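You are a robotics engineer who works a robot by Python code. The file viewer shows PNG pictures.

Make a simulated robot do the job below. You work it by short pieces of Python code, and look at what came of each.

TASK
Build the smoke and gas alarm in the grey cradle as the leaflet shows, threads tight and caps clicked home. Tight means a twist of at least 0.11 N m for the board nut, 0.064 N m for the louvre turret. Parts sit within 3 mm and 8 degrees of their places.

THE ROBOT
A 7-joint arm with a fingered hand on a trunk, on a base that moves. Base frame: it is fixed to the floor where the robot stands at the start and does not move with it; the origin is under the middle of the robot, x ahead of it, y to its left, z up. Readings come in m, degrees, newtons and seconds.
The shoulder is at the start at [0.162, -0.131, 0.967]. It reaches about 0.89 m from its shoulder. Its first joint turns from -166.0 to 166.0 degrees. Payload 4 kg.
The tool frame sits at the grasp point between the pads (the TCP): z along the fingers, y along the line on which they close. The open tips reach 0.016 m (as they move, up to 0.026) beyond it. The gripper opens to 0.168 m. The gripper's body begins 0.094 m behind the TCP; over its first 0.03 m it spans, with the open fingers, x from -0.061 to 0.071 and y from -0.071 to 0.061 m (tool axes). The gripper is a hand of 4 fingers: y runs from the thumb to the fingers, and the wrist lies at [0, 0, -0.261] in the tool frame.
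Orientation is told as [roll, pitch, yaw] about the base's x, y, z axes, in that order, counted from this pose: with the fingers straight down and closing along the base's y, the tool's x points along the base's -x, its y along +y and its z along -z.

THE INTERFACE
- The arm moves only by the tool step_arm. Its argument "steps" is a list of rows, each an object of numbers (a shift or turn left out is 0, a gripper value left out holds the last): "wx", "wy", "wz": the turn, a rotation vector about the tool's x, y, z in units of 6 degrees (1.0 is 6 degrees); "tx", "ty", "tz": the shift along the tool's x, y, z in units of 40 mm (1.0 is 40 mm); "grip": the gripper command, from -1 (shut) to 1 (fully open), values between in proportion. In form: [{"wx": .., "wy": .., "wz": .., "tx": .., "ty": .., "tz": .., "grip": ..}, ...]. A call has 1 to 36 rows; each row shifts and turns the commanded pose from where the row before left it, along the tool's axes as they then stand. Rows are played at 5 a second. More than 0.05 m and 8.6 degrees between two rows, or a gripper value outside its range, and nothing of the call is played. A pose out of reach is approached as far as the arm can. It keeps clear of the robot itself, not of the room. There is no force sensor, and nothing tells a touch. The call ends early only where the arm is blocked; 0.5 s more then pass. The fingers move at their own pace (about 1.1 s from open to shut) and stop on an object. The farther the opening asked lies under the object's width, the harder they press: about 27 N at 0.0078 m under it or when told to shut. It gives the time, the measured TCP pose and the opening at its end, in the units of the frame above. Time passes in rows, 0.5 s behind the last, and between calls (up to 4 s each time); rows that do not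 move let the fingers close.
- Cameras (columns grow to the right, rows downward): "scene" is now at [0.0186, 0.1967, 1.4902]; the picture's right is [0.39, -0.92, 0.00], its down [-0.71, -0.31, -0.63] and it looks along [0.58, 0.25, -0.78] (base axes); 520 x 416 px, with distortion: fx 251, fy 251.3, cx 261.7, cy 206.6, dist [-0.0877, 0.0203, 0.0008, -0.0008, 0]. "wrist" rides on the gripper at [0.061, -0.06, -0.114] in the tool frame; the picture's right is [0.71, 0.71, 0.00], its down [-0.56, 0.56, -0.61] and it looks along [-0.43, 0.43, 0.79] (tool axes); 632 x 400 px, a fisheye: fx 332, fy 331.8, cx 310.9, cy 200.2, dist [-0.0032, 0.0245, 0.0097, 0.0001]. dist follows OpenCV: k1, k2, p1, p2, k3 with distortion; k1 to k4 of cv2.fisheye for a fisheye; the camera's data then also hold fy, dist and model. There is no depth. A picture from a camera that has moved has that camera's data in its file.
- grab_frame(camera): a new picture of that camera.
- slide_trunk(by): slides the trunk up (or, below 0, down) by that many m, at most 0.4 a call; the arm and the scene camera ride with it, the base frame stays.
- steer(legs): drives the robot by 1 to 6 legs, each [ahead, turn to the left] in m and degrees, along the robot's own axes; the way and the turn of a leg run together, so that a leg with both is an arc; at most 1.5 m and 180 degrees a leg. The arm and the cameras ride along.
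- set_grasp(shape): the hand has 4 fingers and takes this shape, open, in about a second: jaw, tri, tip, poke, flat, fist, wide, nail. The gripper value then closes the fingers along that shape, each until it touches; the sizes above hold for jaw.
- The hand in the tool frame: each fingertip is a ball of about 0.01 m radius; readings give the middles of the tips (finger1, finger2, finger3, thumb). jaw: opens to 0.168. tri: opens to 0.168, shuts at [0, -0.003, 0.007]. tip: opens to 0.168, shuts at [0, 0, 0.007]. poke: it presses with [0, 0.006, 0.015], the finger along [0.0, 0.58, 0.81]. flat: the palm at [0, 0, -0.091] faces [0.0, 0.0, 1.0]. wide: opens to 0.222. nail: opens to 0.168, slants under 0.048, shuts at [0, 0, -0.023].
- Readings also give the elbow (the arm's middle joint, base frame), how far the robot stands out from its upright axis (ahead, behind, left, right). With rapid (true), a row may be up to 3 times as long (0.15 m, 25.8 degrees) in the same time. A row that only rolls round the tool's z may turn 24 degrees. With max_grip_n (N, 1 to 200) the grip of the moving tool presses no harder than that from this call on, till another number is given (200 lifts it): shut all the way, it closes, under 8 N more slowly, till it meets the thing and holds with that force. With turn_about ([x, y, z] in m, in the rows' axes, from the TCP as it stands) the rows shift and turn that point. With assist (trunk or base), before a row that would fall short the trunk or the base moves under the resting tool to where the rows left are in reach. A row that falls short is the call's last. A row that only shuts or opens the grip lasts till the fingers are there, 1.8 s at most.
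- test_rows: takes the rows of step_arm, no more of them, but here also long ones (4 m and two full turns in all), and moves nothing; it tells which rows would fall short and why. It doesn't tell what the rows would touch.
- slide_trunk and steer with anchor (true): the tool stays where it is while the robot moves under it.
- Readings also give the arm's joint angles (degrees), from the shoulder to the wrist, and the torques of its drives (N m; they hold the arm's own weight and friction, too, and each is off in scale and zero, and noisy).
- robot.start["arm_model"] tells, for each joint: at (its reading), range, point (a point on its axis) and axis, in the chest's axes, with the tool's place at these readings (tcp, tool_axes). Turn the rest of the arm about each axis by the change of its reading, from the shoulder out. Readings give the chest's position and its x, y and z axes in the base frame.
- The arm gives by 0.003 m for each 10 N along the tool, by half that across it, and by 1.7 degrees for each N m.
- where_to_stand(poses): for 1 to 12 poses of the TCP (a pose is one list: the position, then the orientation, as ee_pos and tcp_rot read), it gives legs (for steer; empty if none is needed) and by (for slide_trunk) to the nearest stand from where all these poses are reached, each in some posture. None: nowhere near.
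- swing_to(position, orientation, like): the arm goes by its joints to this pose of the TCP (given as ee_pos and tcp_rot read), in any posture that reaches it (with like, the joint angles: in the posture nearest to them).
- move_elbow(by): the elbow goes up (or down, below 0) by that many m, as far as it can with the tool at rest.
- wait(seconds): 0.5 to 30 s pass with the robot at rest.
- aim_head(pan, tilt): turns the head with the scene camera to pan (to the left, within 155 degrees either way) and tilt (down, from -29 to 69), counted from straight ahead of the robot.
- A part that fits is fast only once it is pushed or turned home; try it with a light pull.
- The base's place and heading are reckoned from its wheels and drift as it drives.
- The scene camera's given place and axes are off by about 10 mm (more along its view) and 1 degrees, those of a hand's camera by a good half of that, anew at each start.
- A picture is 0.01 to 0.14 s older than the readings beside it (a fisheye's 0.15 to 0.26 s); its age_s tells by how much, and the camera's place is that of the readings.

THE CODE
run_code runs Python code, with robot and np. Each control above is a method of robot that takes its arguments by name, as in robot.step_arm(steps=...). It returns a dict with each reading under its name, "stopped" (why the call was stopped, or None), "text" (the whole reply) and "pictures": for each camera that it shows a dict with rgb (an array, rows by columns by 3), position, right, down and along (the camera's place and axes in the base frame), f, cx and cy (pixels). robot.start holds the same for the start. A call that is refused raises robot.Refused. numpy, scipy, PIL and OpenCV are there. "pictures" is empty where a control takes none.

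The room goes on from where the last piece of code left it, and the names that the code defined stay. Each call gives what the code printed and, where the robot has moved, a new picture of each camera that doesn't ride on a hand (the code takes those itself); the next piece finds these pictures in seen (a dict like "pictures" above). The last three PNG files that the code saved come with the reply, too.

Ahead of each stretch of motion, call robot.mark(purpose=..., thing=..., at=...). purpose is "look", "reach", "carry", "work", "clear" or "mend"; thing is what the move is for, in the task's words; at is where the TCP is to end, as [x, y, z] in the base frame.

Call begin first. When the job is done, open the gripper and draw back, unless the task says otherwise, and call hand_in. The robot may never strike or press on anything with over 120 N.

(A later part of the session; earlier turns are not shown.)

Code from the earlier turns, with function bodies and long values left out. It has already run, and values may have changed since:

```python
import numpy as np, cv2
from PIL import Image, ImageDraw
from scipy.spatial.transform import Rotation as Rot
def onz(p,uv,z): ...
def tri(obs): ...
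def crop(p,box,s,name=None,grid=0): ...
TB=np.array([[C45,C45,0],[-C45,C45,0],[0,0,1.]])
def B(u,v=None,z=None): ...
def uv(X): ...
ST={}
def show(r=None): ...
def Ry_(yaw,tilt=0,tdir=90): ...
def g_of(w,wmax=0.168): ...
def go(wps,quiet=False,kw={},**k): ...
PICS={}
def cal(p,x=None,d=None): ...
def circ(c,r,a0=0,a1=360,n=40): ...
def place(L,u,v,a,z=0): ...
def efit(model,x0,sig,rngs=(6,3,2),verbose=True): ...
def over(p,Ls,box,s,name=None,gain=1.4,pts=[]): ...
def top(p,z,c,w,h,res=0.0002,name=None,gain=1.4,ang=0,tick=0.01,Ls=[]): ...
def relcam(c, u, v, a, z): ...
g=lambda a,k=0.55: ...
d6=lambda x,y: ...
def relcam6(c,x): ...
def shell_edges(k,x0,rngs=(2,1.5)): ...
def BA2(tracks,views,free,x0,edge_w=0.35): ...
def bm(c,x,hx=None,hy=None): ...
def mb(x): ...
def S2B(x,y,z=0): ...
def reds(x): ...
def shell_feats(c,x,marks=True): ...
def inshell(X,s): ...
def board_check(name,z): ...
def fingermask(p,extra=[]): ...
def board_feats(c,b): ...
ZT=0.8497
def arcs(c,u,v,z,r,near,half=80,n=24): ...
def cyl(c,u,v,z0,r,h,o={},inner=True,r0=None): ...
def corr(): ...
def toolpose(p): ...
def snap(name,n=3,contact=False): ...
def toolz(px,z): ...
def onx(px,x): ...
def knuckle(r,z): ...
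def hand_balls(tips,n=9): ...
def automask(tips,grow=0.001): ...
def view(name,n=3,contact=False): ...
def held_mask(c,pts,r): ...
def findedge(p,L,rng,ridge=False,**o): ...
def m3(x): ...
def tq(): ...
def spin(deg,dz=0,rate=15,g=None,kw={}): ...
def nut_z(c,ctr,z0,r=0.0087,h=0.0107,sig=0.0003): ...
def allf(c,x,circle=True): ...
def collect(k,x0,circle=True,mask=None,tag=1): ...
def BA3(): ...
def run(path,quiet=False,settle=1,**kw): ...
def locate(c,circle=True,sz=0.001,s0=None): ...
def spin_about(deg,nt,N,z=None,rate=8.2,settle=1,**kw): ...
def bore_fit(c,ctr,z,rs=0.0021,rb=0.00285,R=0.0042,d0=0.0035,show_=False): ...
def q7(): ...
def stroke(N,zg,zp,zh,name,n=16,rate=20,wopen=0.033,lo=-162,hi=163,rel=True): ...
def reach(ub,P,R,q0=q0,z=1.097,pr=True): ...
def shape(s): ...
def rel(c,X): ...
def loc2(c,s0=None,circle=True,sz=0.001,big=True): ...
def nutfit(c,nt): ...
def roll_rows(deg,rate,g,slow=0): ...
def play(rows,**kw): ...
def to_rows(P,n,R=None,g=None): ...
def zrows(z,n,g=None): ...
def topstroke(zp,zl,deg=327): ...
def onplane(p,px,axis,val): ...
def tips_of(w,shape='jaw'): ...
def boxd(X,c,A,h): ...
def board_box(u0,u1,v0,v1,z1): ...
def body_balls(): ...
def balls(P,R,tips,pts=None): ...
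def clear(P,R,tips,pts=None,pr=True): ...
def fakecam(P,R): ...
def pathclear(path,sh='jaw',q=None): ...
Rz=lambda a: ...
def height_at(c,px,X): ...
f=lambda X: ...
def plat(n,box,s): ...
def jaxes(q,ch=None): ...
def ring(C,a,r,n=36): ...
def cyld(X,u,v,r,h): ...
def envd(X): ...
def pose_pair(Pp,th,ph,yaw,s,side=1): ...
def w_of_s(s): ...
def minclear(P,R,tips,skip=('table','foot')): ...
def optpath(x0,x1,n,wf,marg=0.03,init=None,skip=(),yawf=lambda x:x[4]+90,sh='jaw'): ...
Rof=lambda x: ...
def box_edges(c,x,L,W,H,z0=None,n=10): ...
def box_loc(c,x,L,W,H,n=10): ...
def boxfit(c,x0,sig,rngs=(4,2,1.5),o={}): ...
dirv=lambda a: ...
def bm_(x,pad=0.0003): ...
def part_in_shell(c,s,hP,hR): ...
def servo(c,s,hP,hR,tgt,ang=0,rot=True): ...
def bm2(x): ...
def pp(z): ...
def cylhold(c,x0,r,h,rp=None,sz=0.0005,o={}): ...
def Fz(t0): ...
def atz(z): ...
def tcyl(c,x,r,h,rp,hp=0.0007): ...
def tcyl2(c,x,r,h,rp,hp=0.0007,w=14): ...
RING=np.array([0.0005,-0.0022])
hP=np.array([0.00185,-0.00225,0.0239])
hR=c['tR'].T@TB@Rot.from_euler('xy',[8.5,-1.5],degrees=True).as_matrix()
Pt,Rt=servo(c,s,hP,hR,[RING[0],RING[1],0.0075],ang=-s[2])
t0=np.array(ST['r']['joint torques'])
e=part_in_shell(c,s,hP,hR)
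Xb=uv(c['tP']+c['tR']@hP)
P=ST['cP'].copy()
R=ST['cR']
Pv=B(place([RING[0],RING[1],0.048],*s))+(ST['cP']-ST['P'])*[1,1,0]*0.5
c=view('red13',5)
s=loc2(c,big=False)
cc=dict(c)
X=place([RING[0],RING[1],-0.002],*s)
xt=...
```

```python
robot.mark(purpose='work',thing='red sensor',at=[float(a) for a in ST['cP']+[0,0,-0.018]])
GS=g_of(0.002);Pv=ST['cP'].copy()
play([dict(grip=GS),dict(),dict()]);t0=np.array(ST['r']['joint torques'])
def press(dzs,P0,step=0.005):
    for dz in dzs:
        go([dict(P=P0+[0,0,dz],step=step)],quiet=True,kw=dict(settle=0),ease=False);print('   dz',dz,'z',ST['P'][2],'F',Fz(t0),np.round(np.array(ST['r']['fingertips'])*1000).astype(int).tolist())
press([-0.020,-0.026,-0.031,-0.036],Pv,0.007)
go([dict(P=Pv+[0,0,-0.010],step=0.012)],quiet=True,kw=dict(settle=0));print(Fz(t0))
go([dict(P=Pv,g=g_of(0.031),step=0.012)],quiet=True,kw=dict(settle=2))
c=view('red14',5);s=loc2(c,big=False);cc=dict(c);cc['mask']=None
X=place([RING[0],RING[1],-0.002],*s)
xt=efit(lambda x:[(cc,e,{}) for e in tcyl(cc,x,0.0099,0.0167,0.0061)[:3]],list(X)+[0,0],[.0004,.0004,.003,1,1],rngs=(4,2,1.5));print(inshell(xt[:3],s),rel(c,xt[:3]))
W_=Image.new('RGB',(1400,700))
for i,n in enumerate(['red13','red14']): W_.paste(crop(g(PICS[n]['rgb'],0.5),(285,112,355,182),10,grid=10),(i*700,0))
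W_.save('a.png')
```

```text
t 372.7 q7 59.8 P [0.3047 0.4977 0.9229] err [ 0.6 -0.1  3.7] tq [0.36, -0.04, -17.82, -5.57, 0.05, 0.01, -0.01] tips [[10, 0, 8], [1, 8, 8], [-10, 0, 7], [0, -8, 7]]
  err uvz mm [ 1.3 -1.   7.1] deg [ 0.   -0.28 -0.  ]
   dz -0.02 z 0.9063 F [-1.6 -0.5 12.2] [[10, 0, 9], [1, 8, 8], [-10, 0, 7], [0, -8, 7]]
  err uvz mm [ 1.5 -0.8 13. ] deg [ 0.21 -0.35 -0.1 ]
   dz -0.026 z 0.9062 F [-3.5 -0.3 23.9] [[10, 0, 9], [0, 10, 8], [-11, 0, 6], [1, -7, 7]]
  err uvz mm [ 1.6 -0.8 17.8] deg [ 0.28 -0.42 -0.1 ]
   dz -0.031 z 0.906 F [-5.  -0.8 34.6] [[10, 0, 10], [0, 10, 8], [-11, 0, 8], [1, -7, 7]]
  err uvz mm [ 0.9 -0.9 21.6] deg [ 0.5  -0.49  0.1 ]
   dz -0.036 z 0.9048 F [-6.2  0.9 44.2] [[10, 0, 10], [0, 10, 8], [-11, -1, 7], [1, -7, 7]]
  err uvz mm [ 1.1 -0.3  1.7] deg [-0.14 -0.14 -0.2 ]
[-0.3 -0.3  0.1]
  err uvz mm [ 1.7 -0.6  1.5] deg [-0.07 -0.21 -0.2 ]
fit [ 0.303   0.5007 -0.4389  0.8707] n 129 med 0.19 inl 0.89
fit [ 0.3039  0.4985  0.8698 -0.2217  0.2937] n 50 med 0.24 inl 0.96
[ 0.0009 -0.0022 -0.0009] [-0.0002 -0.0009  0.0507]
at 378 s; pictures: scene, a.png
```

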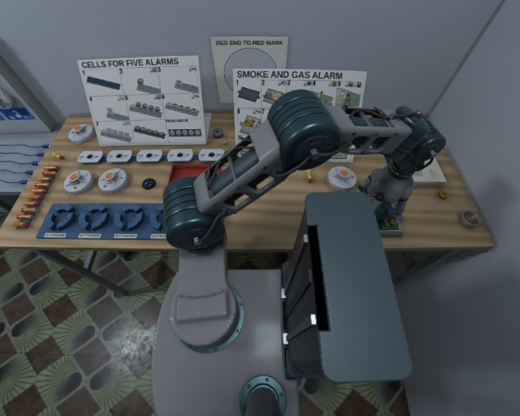

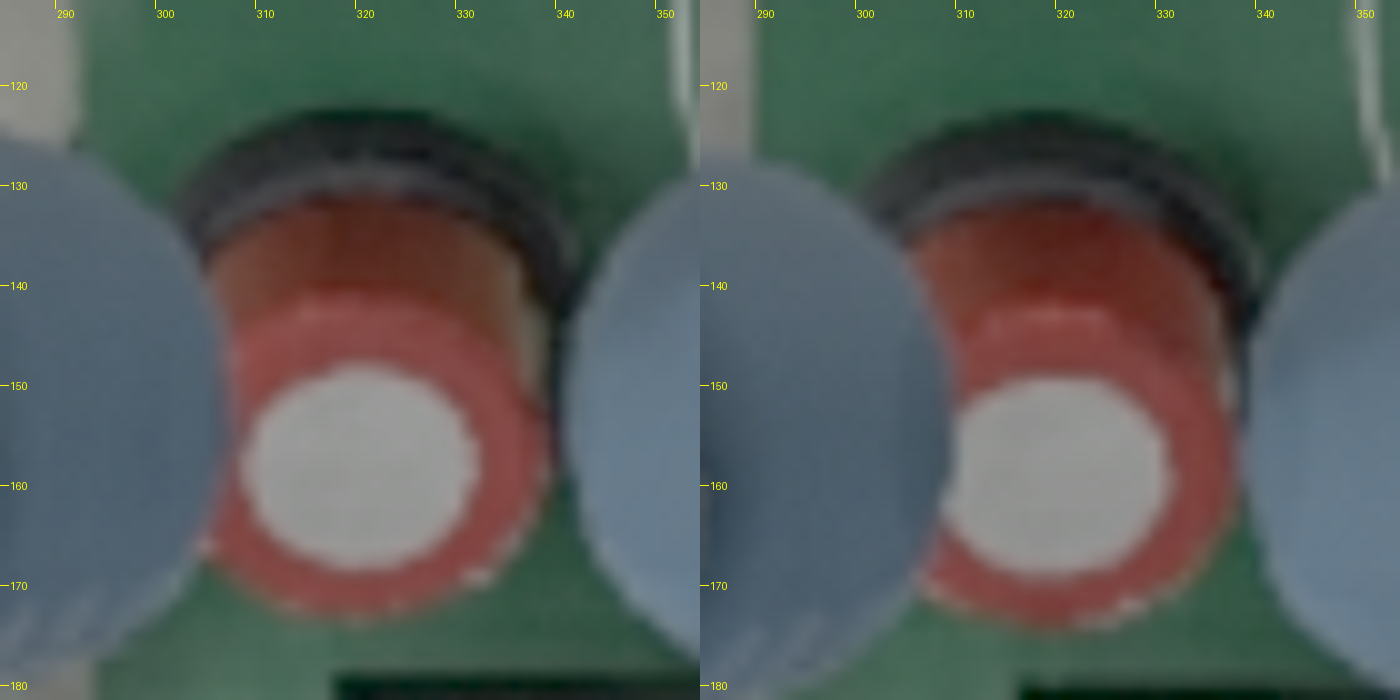

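```python
robot.mark(purpose='mend',thing='brown sensor',at=[float(a) for a in B(S2B(-0.055,-0.04,0.02))])
go([dict(P=B(S2B(-0.03,-0.02,0.056)),g=g_of(0.05)),dict(P=B(S2B(-0.056,-0.04,0.055)),g=g_of(0.06))],step=0.025,kw=dict(settle=2))
c=view('brown11',6);s=loc2(c,big=False)
crop(g(c['rgb'],0.7),(0,0,632,400),2.4,'b.png',grid=50)
crop(g(c['rgb'],0.7),(262,90,382,200),8,'a.png',grid=10)
```

```text
t 380.0 uvz [0.2485 0.4617 0.9297] rot [0.2, 0.1, 179.8] w 0.0596 jaw stop None
  q [73.1, 94.2, 35.5, 82.7, 0.3, 61.6, 57.0] tq [0.4, -0.6, -16.16, -5.54, 0.11, 0.11, -0.02] chestz 1.1008 base [-0.0868  0.2066] 134.4
  err uvz mm [ 1.5 -0.4  3. ] deg [-0.07 -0.21 -0.2 ]
fit [ 0.304   0.5006 -0.4565  0.8718] n 168 med 0.13 inl 0.95
at 380 s; pictures: scene, b.png, a.png
```

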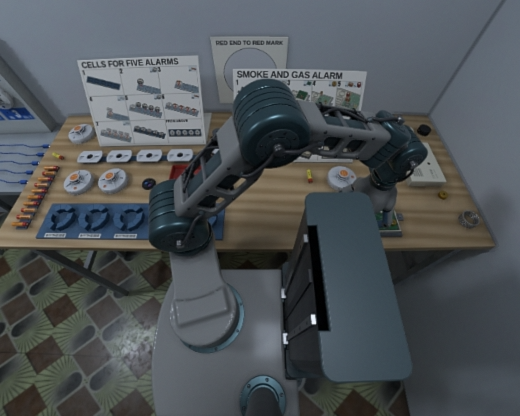

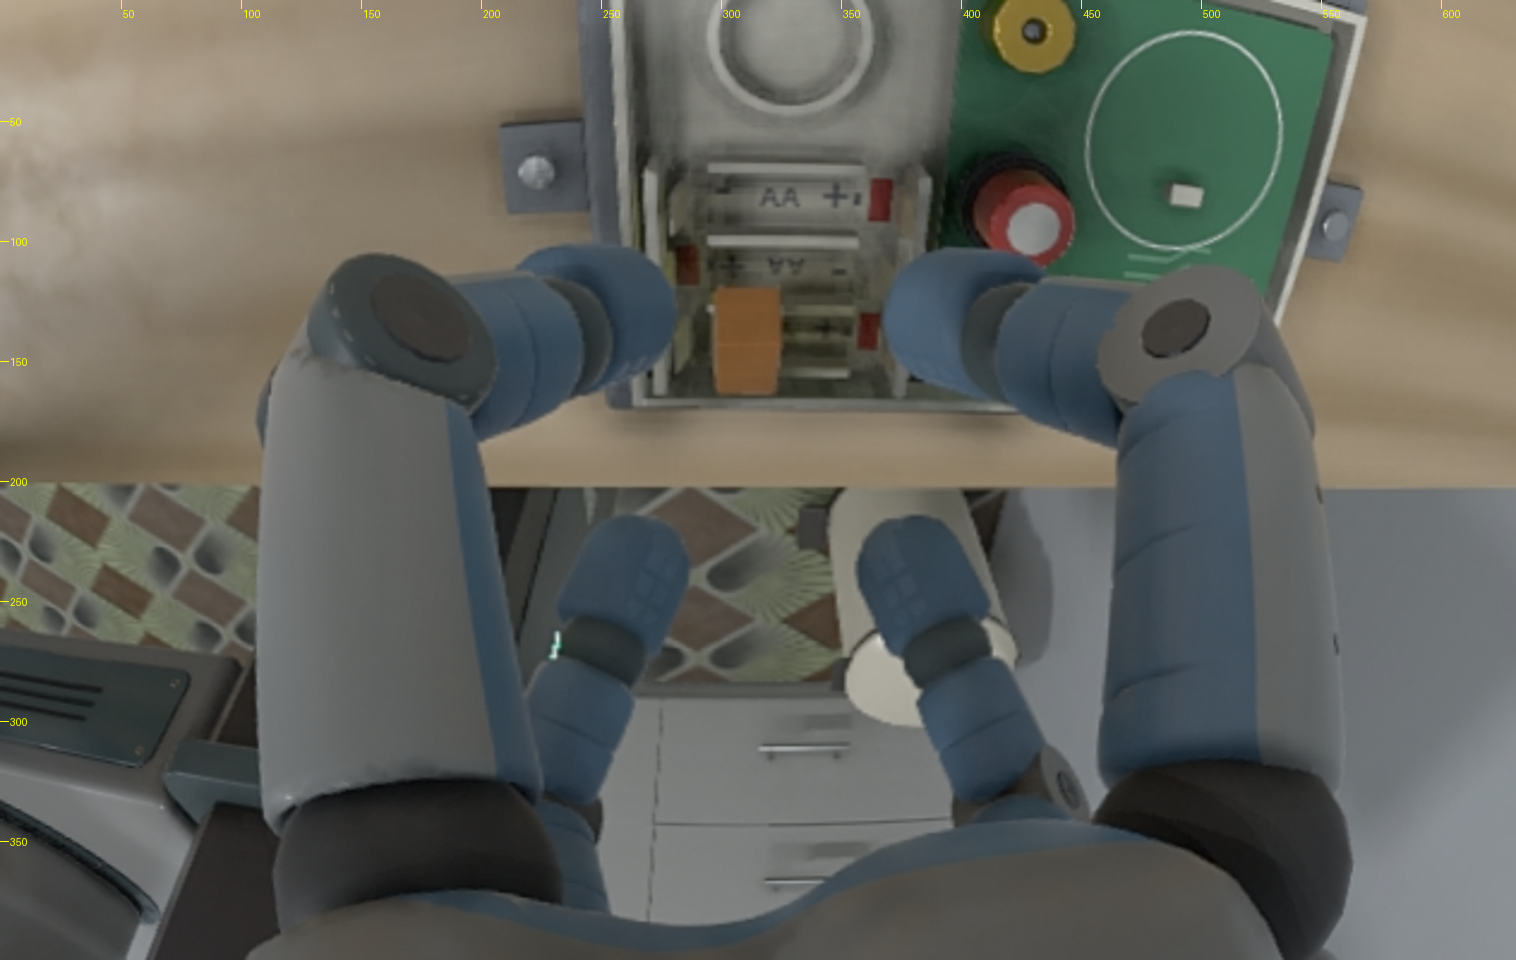

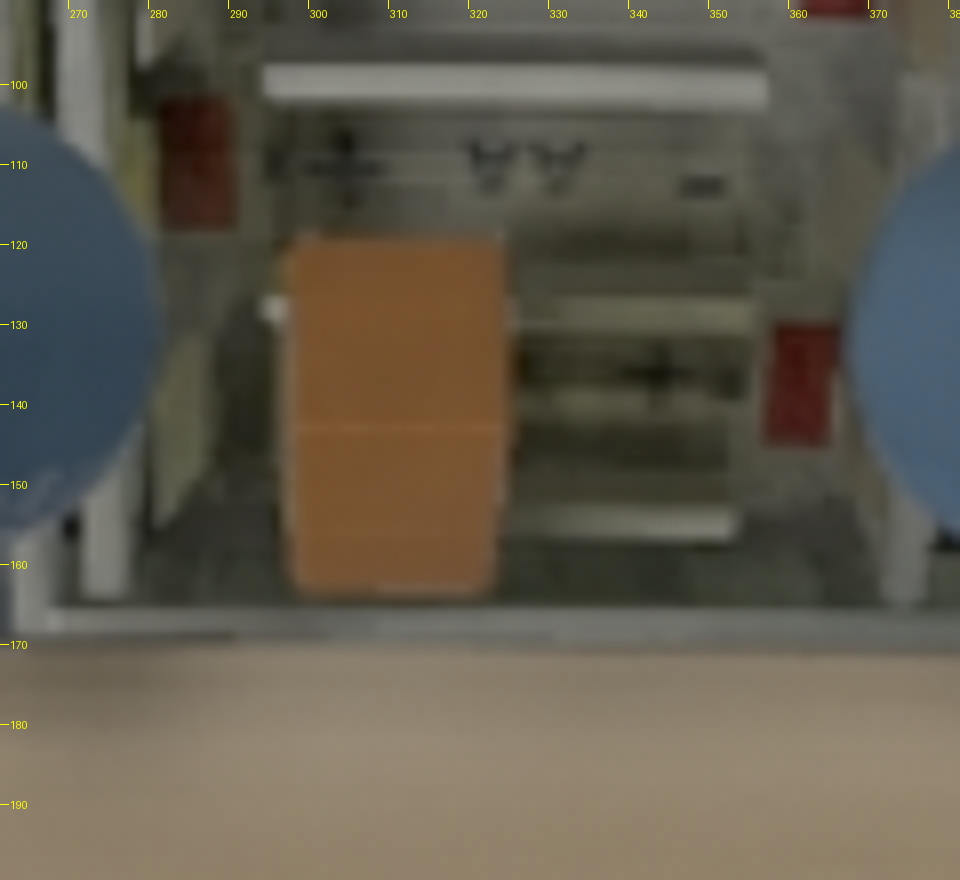

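```python
W_=Image.new('RGB',(1600,1100))
W_.paste(crop(g(PICS['brown11']['rgb'],0.6),(285,110,340,172),10,grid=10),(0,0))
W_.paste(crop(g(PICS['red14']['rgb'],0.6),(210,180,260,235),10,grid=10),(560,0))
W_.paste(crop(g(PICS['red13']['rgb'],0.6),(210,180,260,235),10,grid=10),(1080,0))
W_.paste(crop(g(PICS['red8']['rgb'],0.6),(210,185,260,235),9,grid=10),(560,620))
W_.paste(crop(g(PICS['brown9']['rgb'],0.6),(290,190,350,255),7,grid=10),(0,630))
W_.save('a.png')
rc=relcam(c,*s);print(uv(rc['position']))
for z in (0.0,0.01,0.018): print(z,[np.round(uv(onz(rc,p,z))[:2]*1000,1).tolist() for p in [(297.5,119),(325,119),(297.5,143),(325.5,143),(297.5,164),(323.5,164)]])
```

```text
[-0.0631  0.0516  0.1751]
0.0 [[-68.6, -25.9], [-52.9, -25.8], [-68.8, -41.5], [-52.2, -41.5], [-69.1, -56.3], [-53.0, -56.3]]
0.01 [[-68.3, -21.4], [-53.5, -21.4], [-68.5, -36.2], [-52.8, -36.2], [-68.7, -50.1], [-53.6, -50.1]]
0.018 [[-68.1, -17.9], [-54.0, -17.9], [-68.2, -32.0], [-53.3, -31.9], [-68.4, -45.2], [-54.0, -45.2]]
at 380 s; pictures: a.png
```

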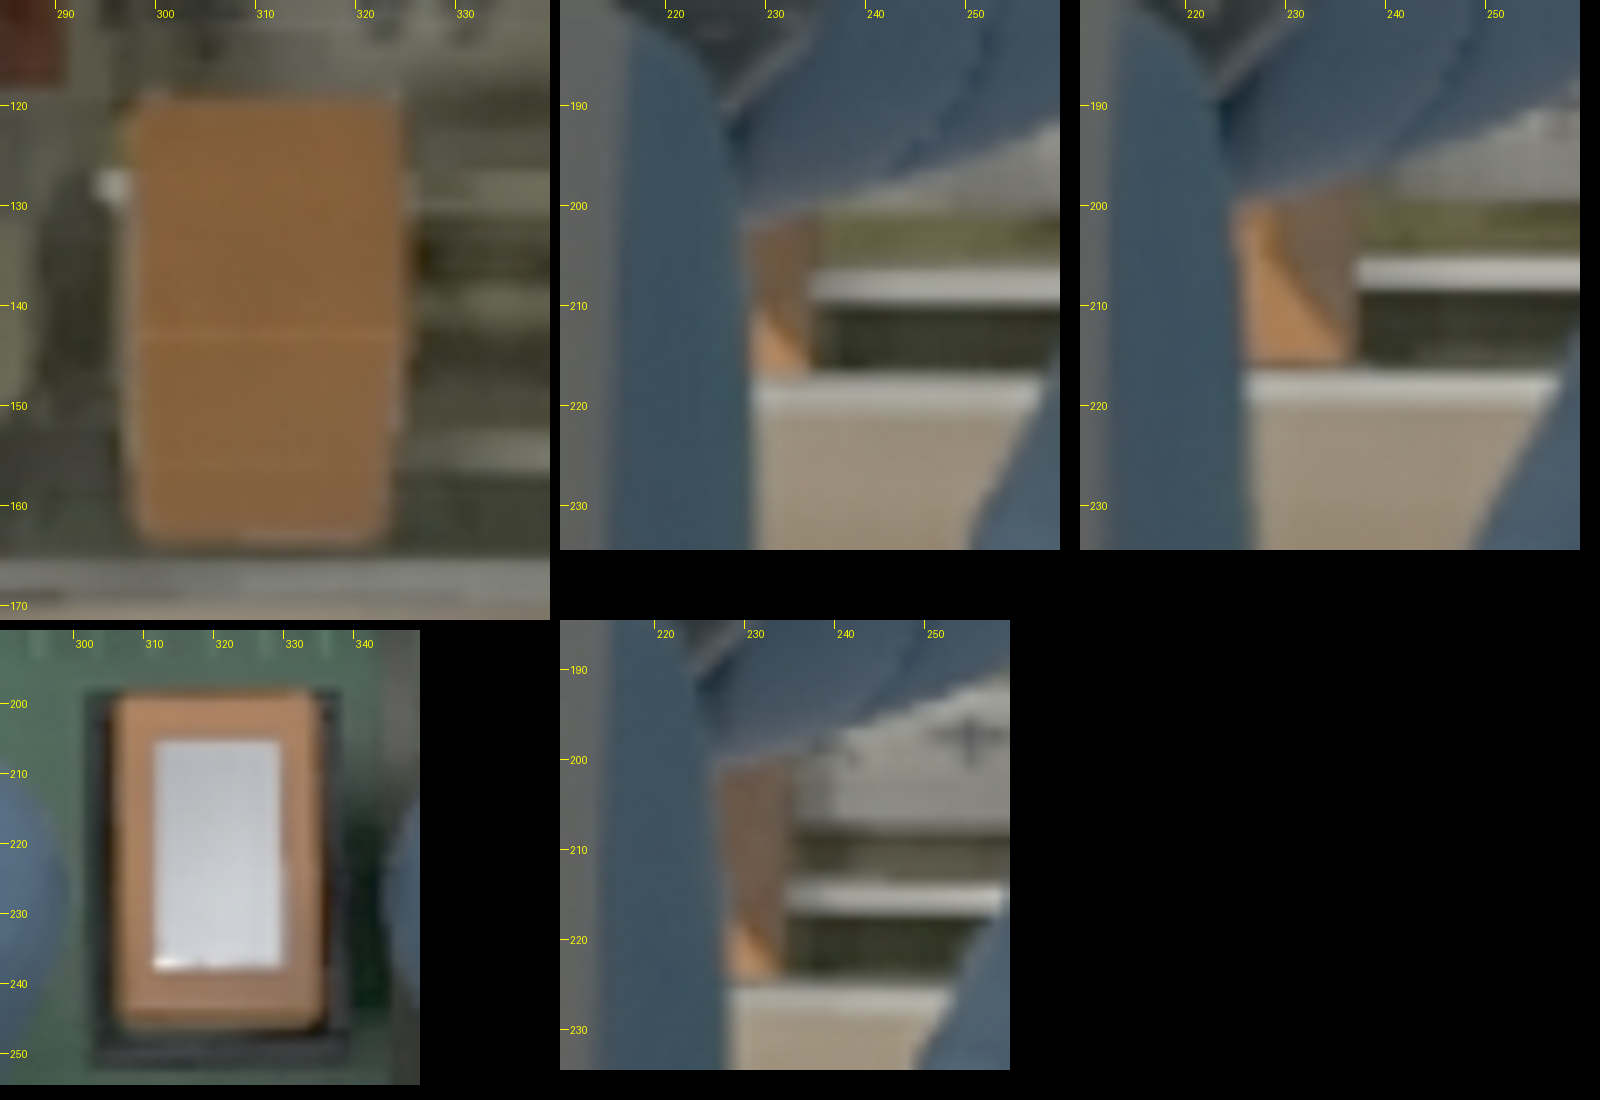

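```python
s11=s.copy()
go([dict(P=B(S2B(-0.060,-0.035,0.052)),R=Ry_(224.5))],quiet=True,kw=dict(settle=0))
shape('tip')
go([dict(P=B(S2B(-0.060,-0.035,0.046)),g=g_of(0.034))],quiet=True,kw=dict(settle=3))
c=view('brown12',6);s=loc2(c,big=False);show();print(ST['r']['fingertips'])
crop(g(c['rgb'],0.7),(0,0,632,400),2.4,'b.png',grid=50)
crop(g(c['rgb'],0.7),(272,105,372,205),9,'a.png',grid=10)
```

```text
err uvz mm [ 0.5 -0.8  2.6] deg [-0.2  0.  -0.1]
  err uvz mm [1.  0.4 0.7] deg [-0.2  0.  -0.1]
fit [ 0.3037  0.5007 -0.4526  0.8702] n 175 med 0.26 inl 0.95
t 386.3 uvz [0.244  0.4676 0.9184] rot [0.0, -0.2, -135.6] w 0.0335 tip stop None
  q [72.4, 94.0, 36.2, 83.4, 0.4, 60.3, 13.3] tq [0.35, 0.09, -16.19, -5.44, 0.04, 0.09, 0.02] chestz 1.1008 base [-0.0868  0.2066] 134.4
[[0.1253, 0.0, -0.0131], [0.0004, 0.0262, 0.0067], [-0.1243, -0.0005, -0.0128], [0.0004, -0.027, 0.0072]]
at 386 s; pictures: scene, b.png, a.png
```

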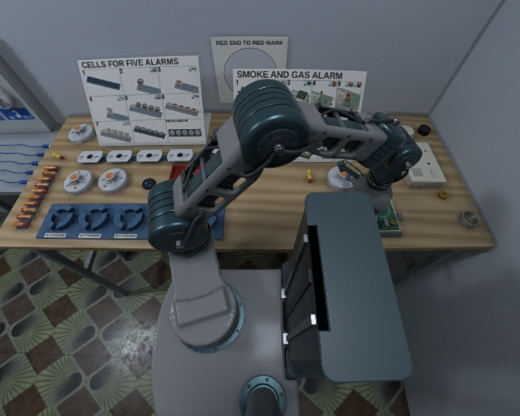

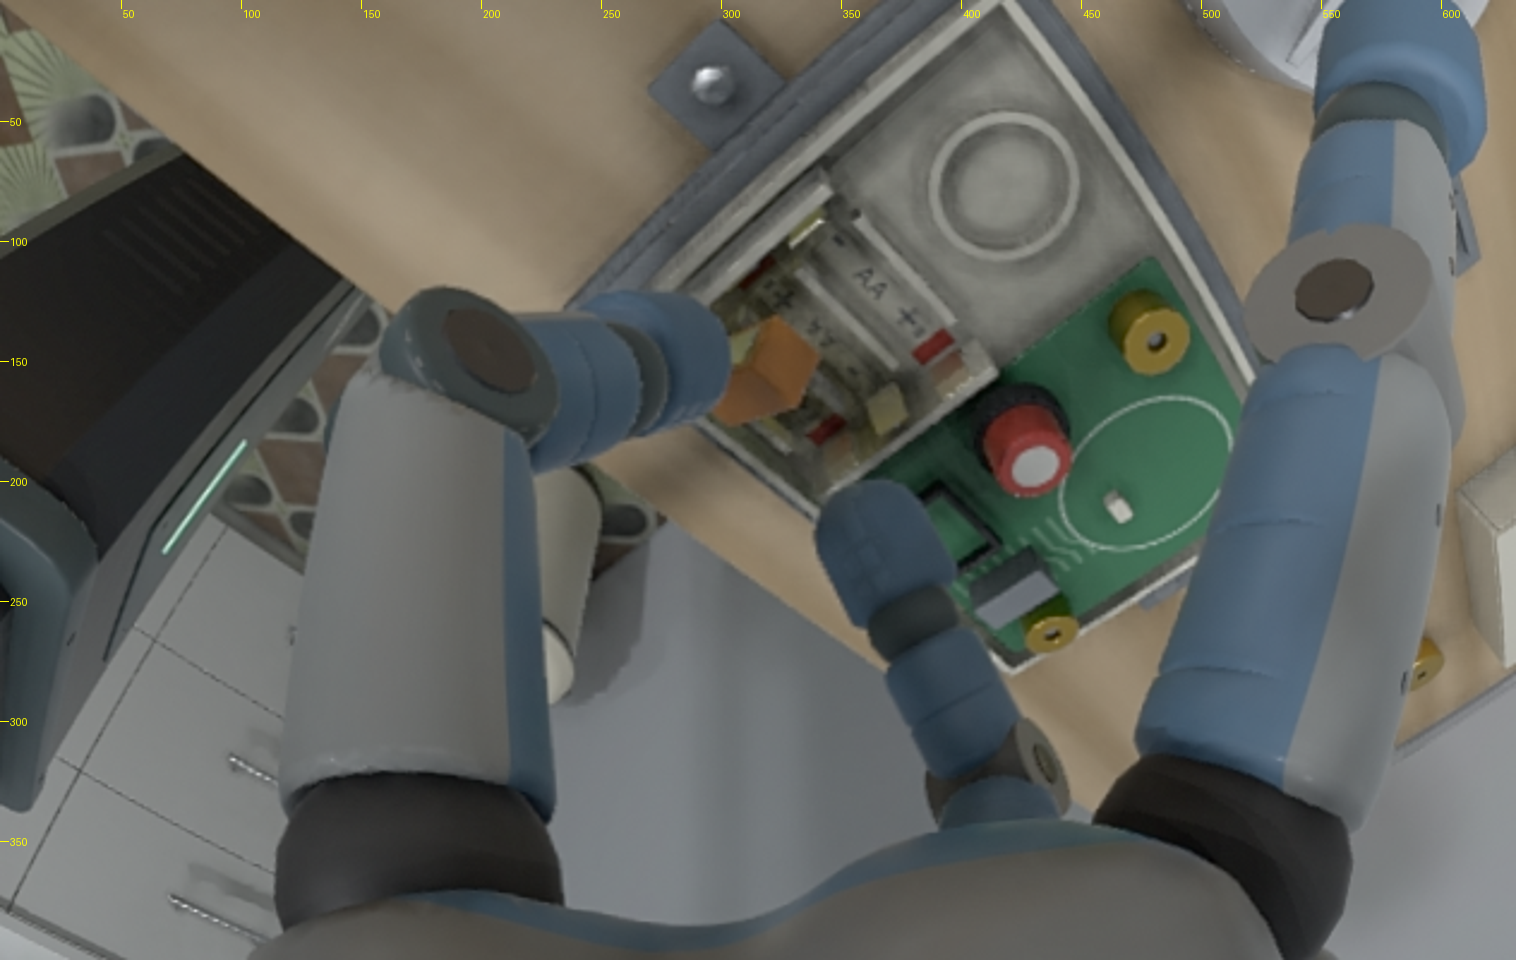

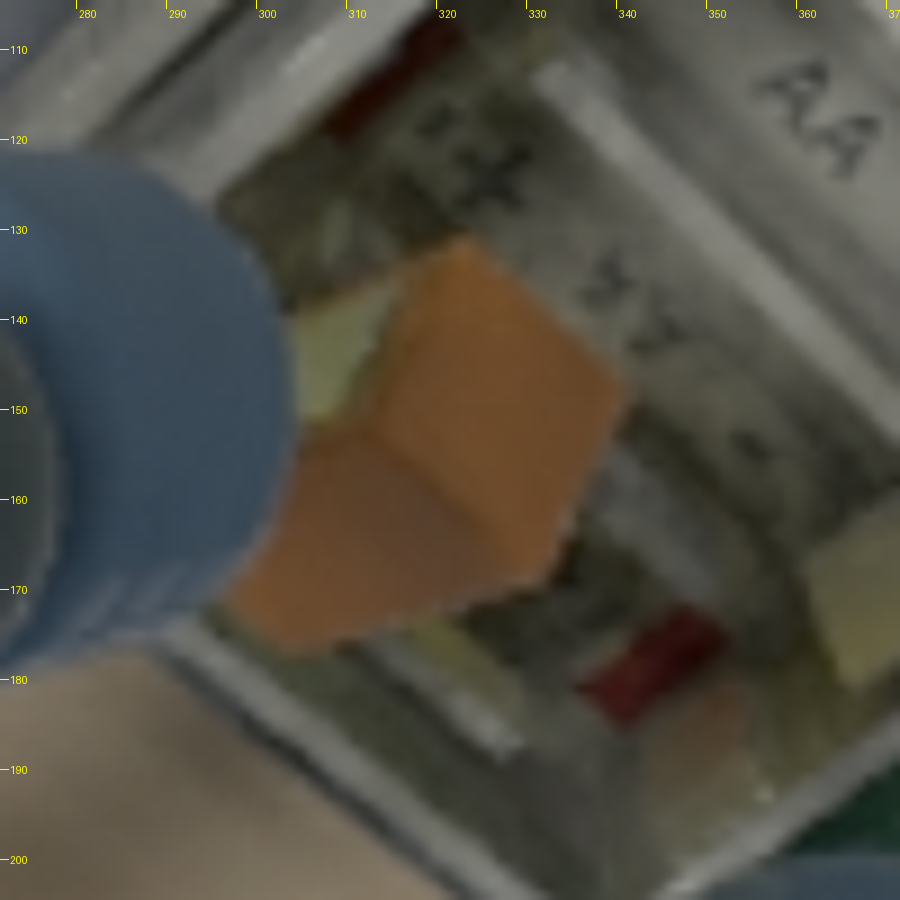

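```python
ra=relcam(cal('brown11'),*s11);rb=relcam(c,*s)
for nm,a,b in [('Nl',(297.7,119),(323,130.3)),('Nr',(324.8,119),(341.5,148.5)),('Ar',(325.3,143),(332,169.3)),('Al',(297.7,143),(312.5,151.5)),('Fr',(323.5,164),(303.5,177.5))]:
    X,e=tri([(ra,a),(rb,b)]);print(nm,np.round(uv(X)*1000,1),e)
# end wall top, rib top
for nm,a,b in [('rib2 left end',(294.3,100),(332,112.5)),('rib4 right end',(353,155),(328.5,187.5))]:
    X,e=tri([(ra,a),(rb,b)]);print(nm,np.round(uv(X)*1000,1),e)
W_=Image.new('RGB',(1600,800))
for i,q in enumerate((ra,rb)):
    q=dict(q);q['rgb']=g(q['rgb'],0.6);W_.paste(top(q,0.0,(-0.052,-0.024),0.08,0.08,0.0001,gain=1.2,tick=0.005),(800*i,0))
W_.save('a.png')
```

```text
Nl [-68.4 -23.9   4.5] [0.0001, 0.0001]
Nr [-53.2 -24.2   4.5] [0.0003, 0.0003]
Ar [-53.3 -32.4  17.4] [0.0001, 0.0001]
Al [-68.2 -32.3  17.3] [0.0001, 0.0001]
Fr [-53.2 -54.6   2.2] [0.0003, 0.0003]
rib2 left end [-70.3 -14.9  -1.9] [0.0001, 0.0001]
rib4 right end [-34.6 -51.3  -2.9] [0.0, 0.0]
at 386 s; pictures: a.png
```

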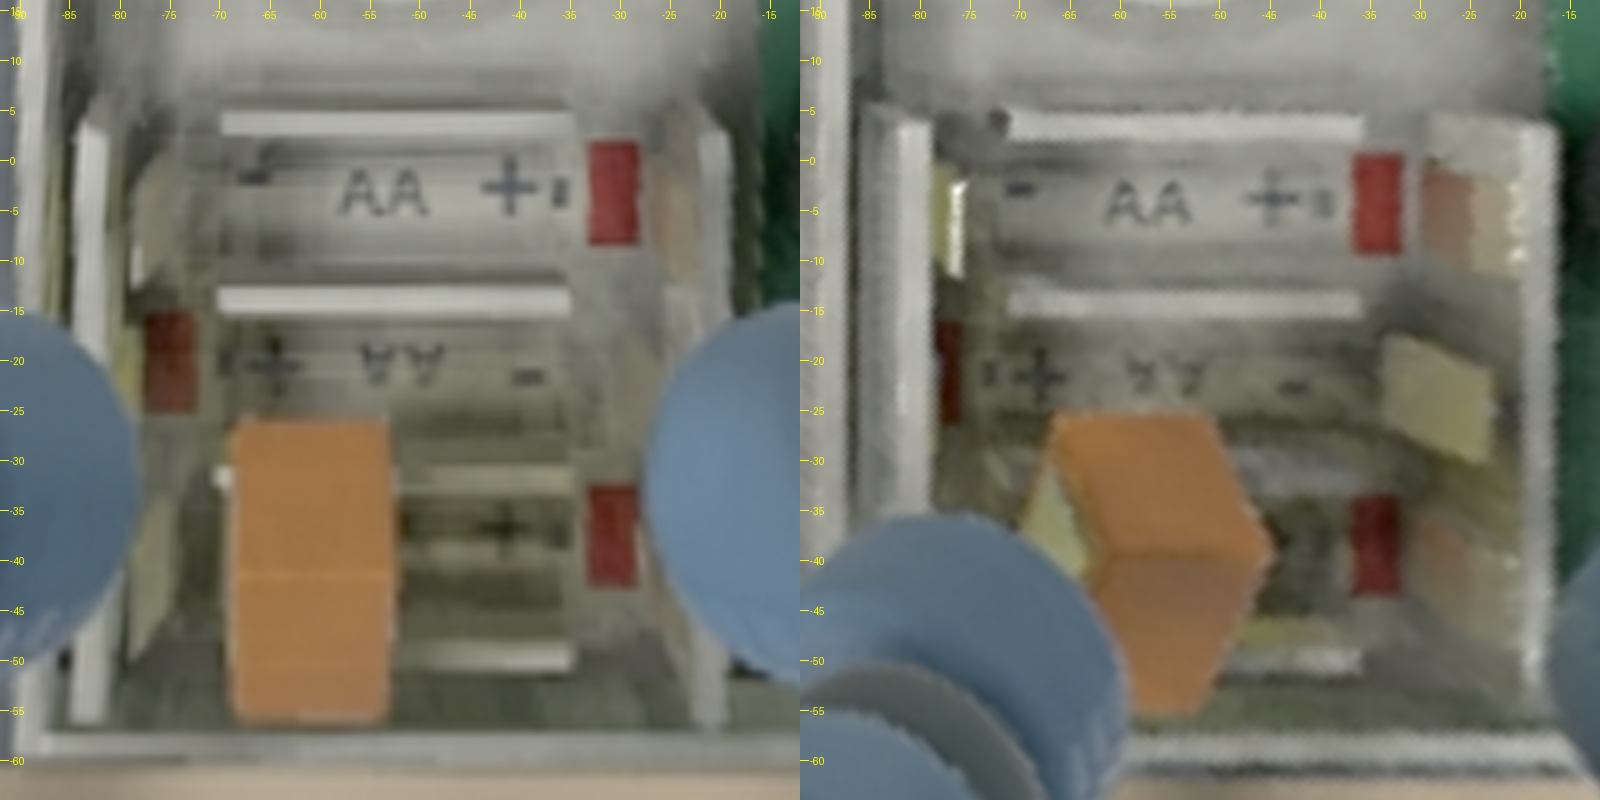

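```python
off=ST['cP']-c['tP'];print(uv(off));t0=np.array(ST['r']['joint torques'])
Pg=B(place([-0.0605,-0.0329,0.0165+0.007],*s))+off
go([dict(P=Pg+[0,0,0.008],g=g_of(0.026),step=0.01),dict(P=Pg,g=g_of(0.023),step=0.005)],quiet=True,kw=dict(settle=2));print(Fz(t0),ST['r']['fingertips'])
c=view('brown13',3,True);s2=loc2(c,big=False);print(inshell(uv(c['tP']),s2))
crop(g(c['rgb'],0.7),(272,140,372,240),8,'a.png',grid=10)
```

```text
[-0.     -0.0004 -0.001 ]
  err uvz mm [-0.5  0.2  3.3] deg [-0.2 -0.1 -0.1]
[-0.2 -0.3  0.1] [[0.1235, 0.0, -0.013], [0.0, 0.021, 0.0064], [-0.1248, 0.0001, -0.0129], [0.0003, -0.0201, 0.0071]]
fit [ 0.3034  0.5004 -0.5088  0.8713] n 141 med 0.28 inl 0.95
[-0.061  -0.0329  0.025 ]
at 388 s; pictures: scene, a.png
```

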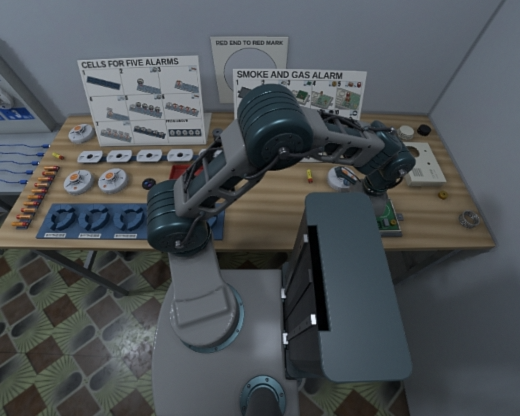

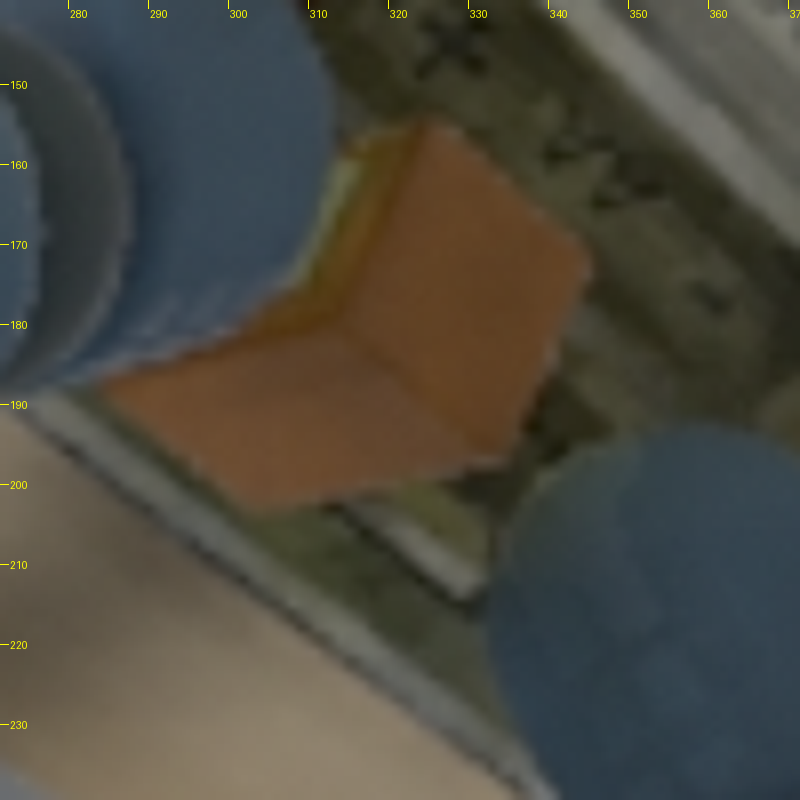

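```python
P=ST['cP']+B(0.0015,0,-0.0045)
go([dict(P=P,g=g_of(0.0185),step=0.003)],quiet=True,kw=dict(settle=0,max_grip_n=8));print(Fz(t0),ST['P'][2],ST['r']['fingertips'])
play([dict(grip=-1.),dict(),dict(),dict()],max_grip_n=8);print(Fz(t0))
c1=view('brown14',2,True)
go([dict(P=P+[0,0,0.012],step=0.005),dict(P=P+[0,0,0.03],step=0.008)],quiet=True,kw=dict(settle=1));print(ST['r']['fingertips'])
c=view('brown15',2)
W_=Image.new('RGB',(1600,800))
for i,n in enumerate(['brown14','brown15']): W_.paste(crop(g(PICS[n]['rgb'],0.6),(272,135,372,235),8,grid=10),(i*800,0))
W_.save('a.png')
```

```text
err uvz mm [0.9 0.7 2.9] deg [-0.2  0.1 -0.1]
[-1.2  0.4  2.9] 0.8912 [[0.1109, 0.0004, -0.0026], [0.0011, 0.0125, 0.004], [-0.1109, 0.0002, -0.0029], [0.0001, -0.0155, 0.0051]]
t 390.3 q7 13.4 P [0.2454 0.4685 0.8912] err [0.9 0.7 2.9] tq [0.86, 0.26, -15.56, -4.93, 0.25, -0.22, -0.04] tips [[98, 0, 5], [1, 12, 4], [-97, 0, 5], [0, -16, 5]]
[-1.1  0.6  2.5]
  err uvz mm [1.6 0.1 3.2] deg [-0.2 -0.1 -0.1]
[[0.0981, -0.0001, 0.0052], [0.0011, 0.0125, 0.004], [-0.0974, -0.0001, 0.005], [0.0001, -0.0155, 0.0051]]
at 392 s; pictures: scene, a.png
```

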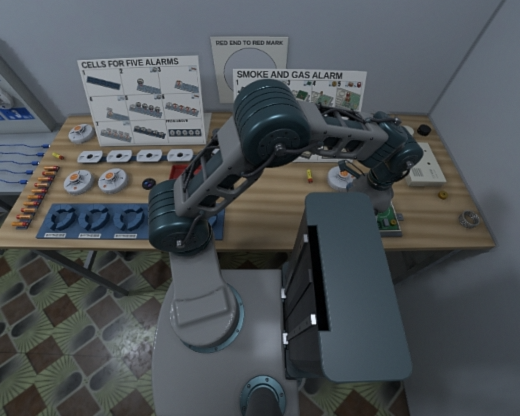

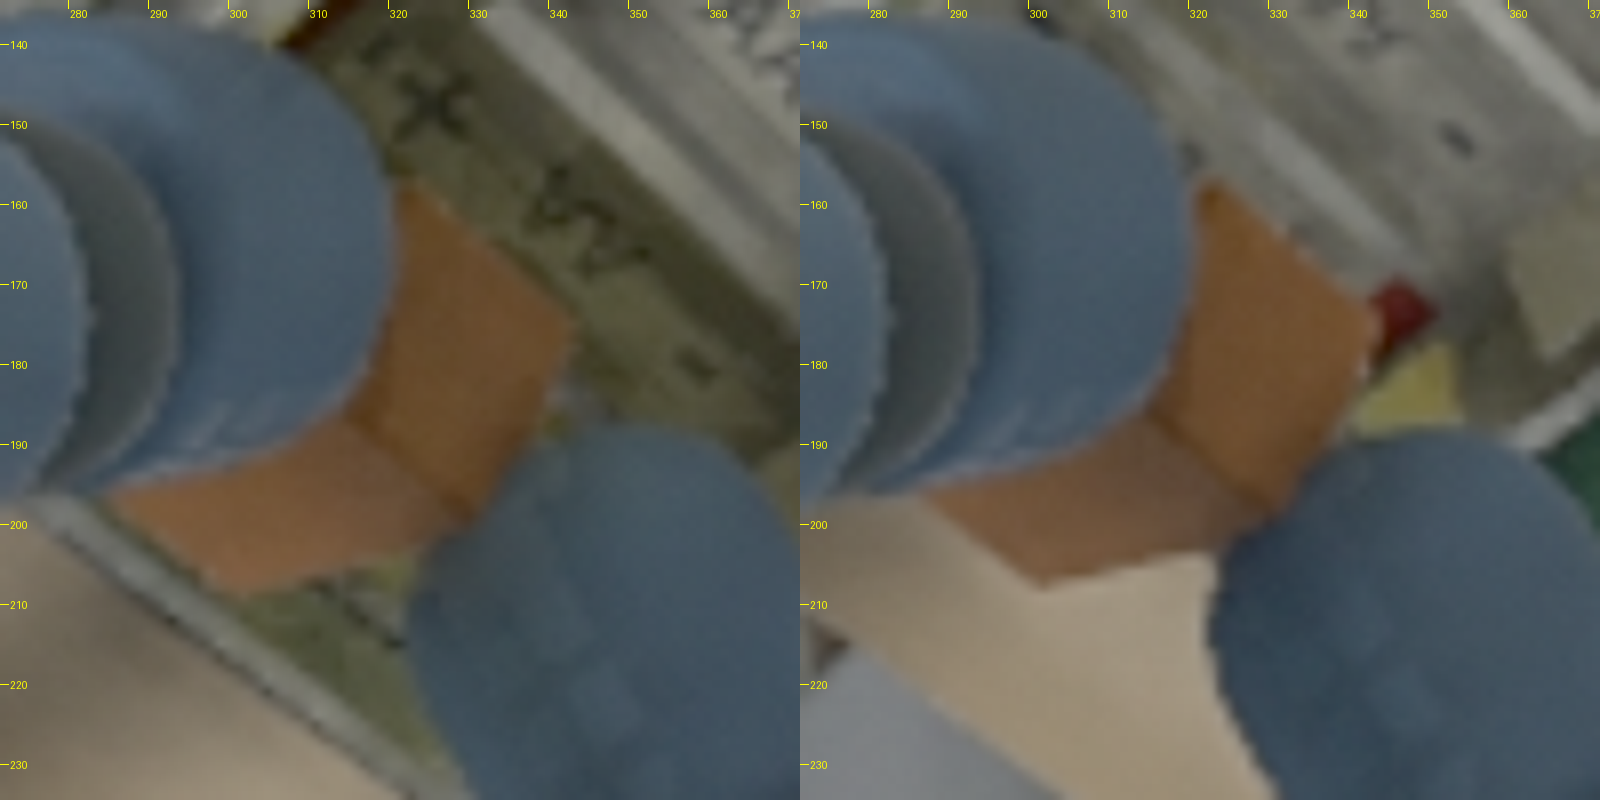

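```python
BS=np.array([0.125,0.515])
robot.mark(purpose='mend',thing='brown sensor',at=[float(a) for a in B(BS[0],BS[1],0.879)])
go([dict(P=B(0.20,0.49,0.925),step=0.03),dict(P=B(BS[0],BS[1],0.905),step=0.03),dict(P=B(BS[0],BS[1],0.8775),step=0.008)],quiet=True,kw=dict(settle=1));t0=np.array(ST['r']['joint torques']);print(ST['P'][2])
c1=view('brown16',2,True)
play([dict(grip=g_of(0.03)),dict(grip=g_of(0.055))]+zrows(0.884,2,g=g_of(0.055))+[dict()],max_grip_n=200)
c=view('brown17',4)
W_=Image.new('RGB',(1600,800))
for i,n in enumerate(['brown16','brown17']): W_.paste(crop(g(PICS[n]['rgb'],0.6),(272,125,372,225),8,grid=10),(i*800,0))
W_.save('a.png')
```

```text
err uvz mm [ 2.1 -1.6  2.1] deg [-0.2  0.  -0.1]
0.8796
t 396.7 q7 25.3 P [0.1268 0.515  0.8852] err [ 1.8 -0.   1.2] tq [0.39, 0.28, -14.71, -4.49, 0.01, 0.05, -0.04] tips [[125, 0, -13], [0, 36, 6], [-124, 0, -13], [0, -37, 6]]
at 397 s; pictures: scene, a.png
```

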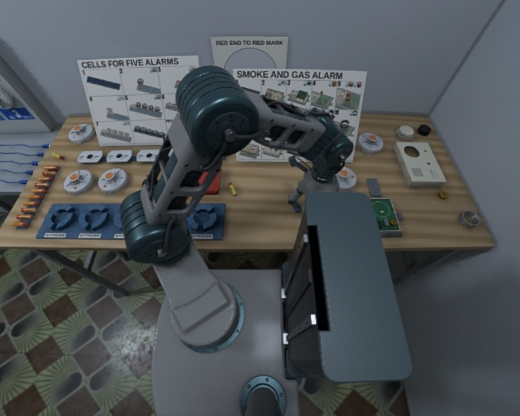

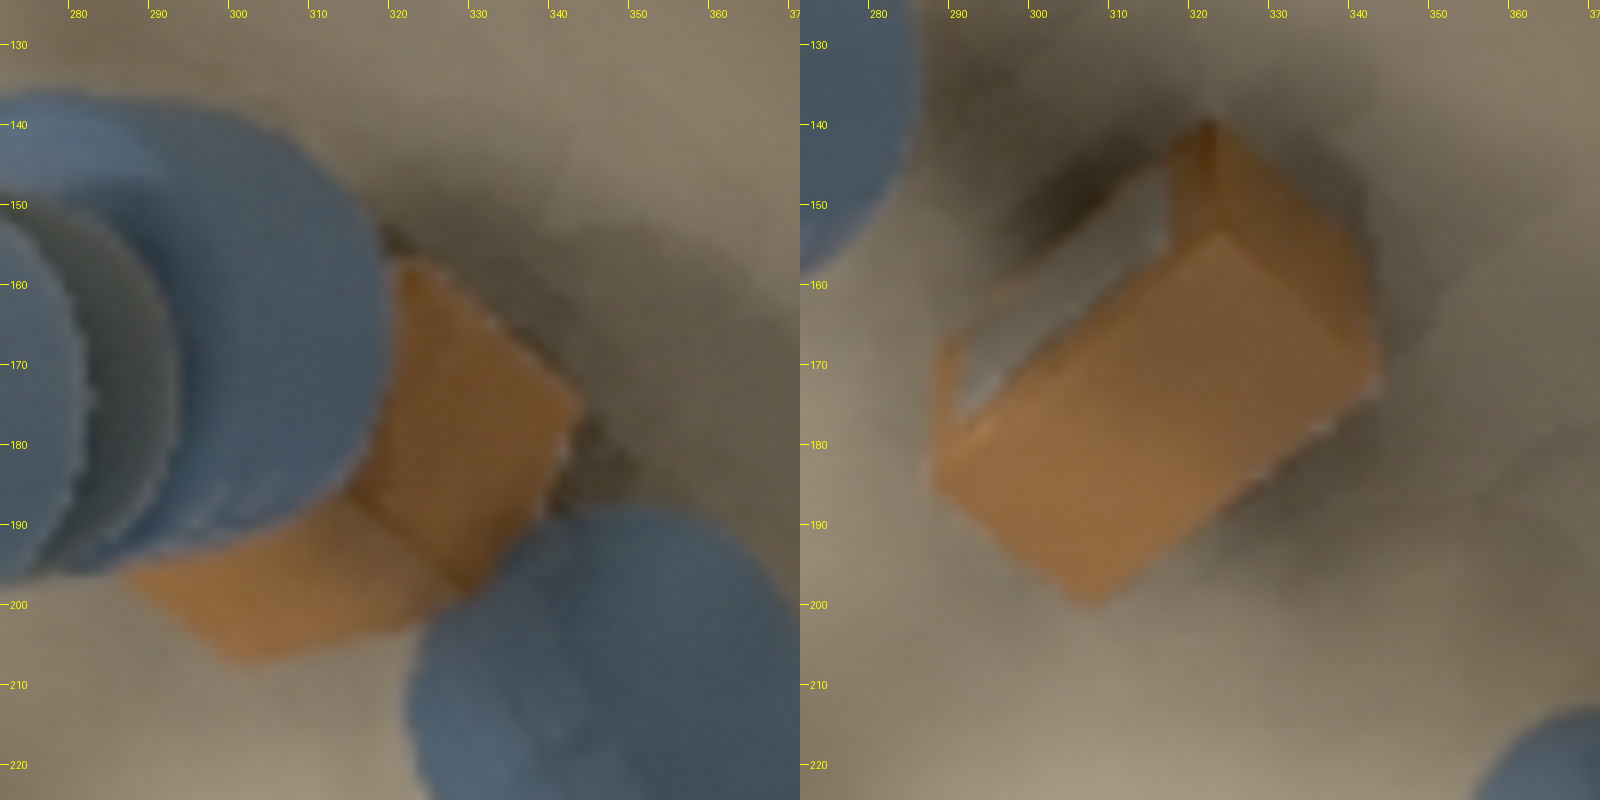

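```python
X=uv(onz(c,(316,177),ZT+0.016))
xs,Es=boxfit(c,[X[0],X[1],90,ZT,0.026,0.0145,0.016],[.003,.003,4,0,.0005,.0005,.0005],rngs=(4,2,1.5))
off=ST['cP']-c['tP'];print(uv(off));off[2]=-0.0012
n_=np.r_[dirv(xs[2]-90),0];piv=np.r_[xs[:2],ZT]+n_*xs[5]/2
th=ST['cR']@np.array(ST['r']['fingertips'][3])
def ballat(x,z): return B(piv+n_*x+[0,0,z])-th+off
R=ST['cR'];gg=ST['g']
go([dict(P=ballat(-0.031,0.016),step=0.01),dict(P=ballat(-0.0275,0.0132),step=0.005)],quiet=True,kw=dict(settle=0))
path=[(ballat(-0.0255,0.0132),R,gg)]
for t in np.radians([8,17,26,35,44,53,62]):
    a,b=-0.0243,0.0135-0.01*t;path.append((ballat(a*np.cos(t)+b*np.sin(t),-a*np.sin(t)+b*np.cos(t)),R,gg))
path+=[(ballat(-0.008,0.027),R,gg),(ballat(-0.014,0.031),R,gg),(ballat(-0.022,0.031),R,gg),(ballat(-0.028,0.031),R,gg)]
run(path,quiet=True,settle=2)
c=view('brown18',4);crop(g(c['rgb'],0.6),(232,105,412,265),5,'a.png',grid=10)
```

```text
fit [ 0.1251  0.5113 88.8882  0.8497  0.0258  0.0147  0.0156] n 56 med 0.18 inl 0.93
[-0.0004 -0.0005 -0.0015]
  err uvz mm [1.8 0.8 3.1] deg [-0.2  0.  -0.1]
  err uvz mm [1.  0.8 2.2] deg [-0.2 -0.1 -0.2]
at 401 s; pictures: scene, a.png
```

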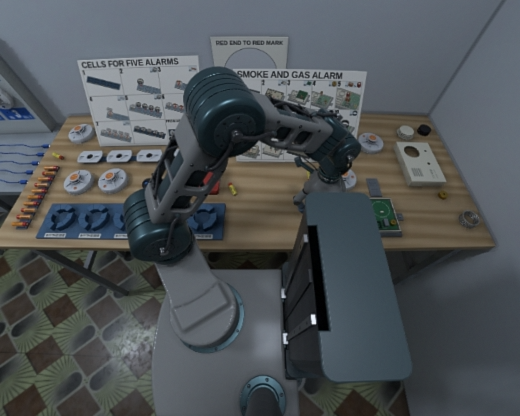

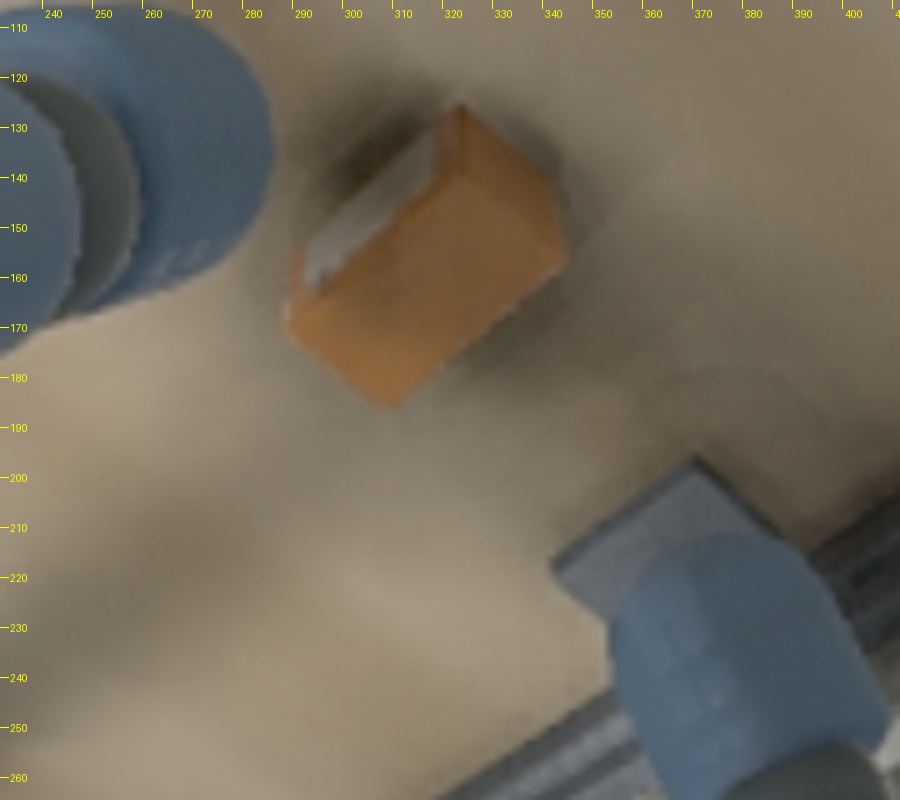

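```python
X=uv(onz(c,(317,162),ZT+0.016))
xs2,Es=boxfit(c,[X[0],X[1],90,ZT,0.026,0.0147,0.0156],[.003,.003,4,0,.0003,.0003,.0003],rngs=(4,2,1.5));print(ST['r']['fingertips'],uv(c['tP']))
over(c,Es,(232,105,412,265),5,'a.png',gain=2)
```

```text
fit [ 0.1356  0.513  90.0235  0.8497  0.0254  0.0143  0.0153] n 49 med 0.2 inl 0.94
[[0.1246, -0.0004, -0.0127], [-0.0004, 0.0366, 0.0065], [-0.1238, 0.0001, -0.0133], [0.0001, -0.0367, 0.006]] [0.1408 0.5115 0.8869]
at 401 s; pictures: a.png
```

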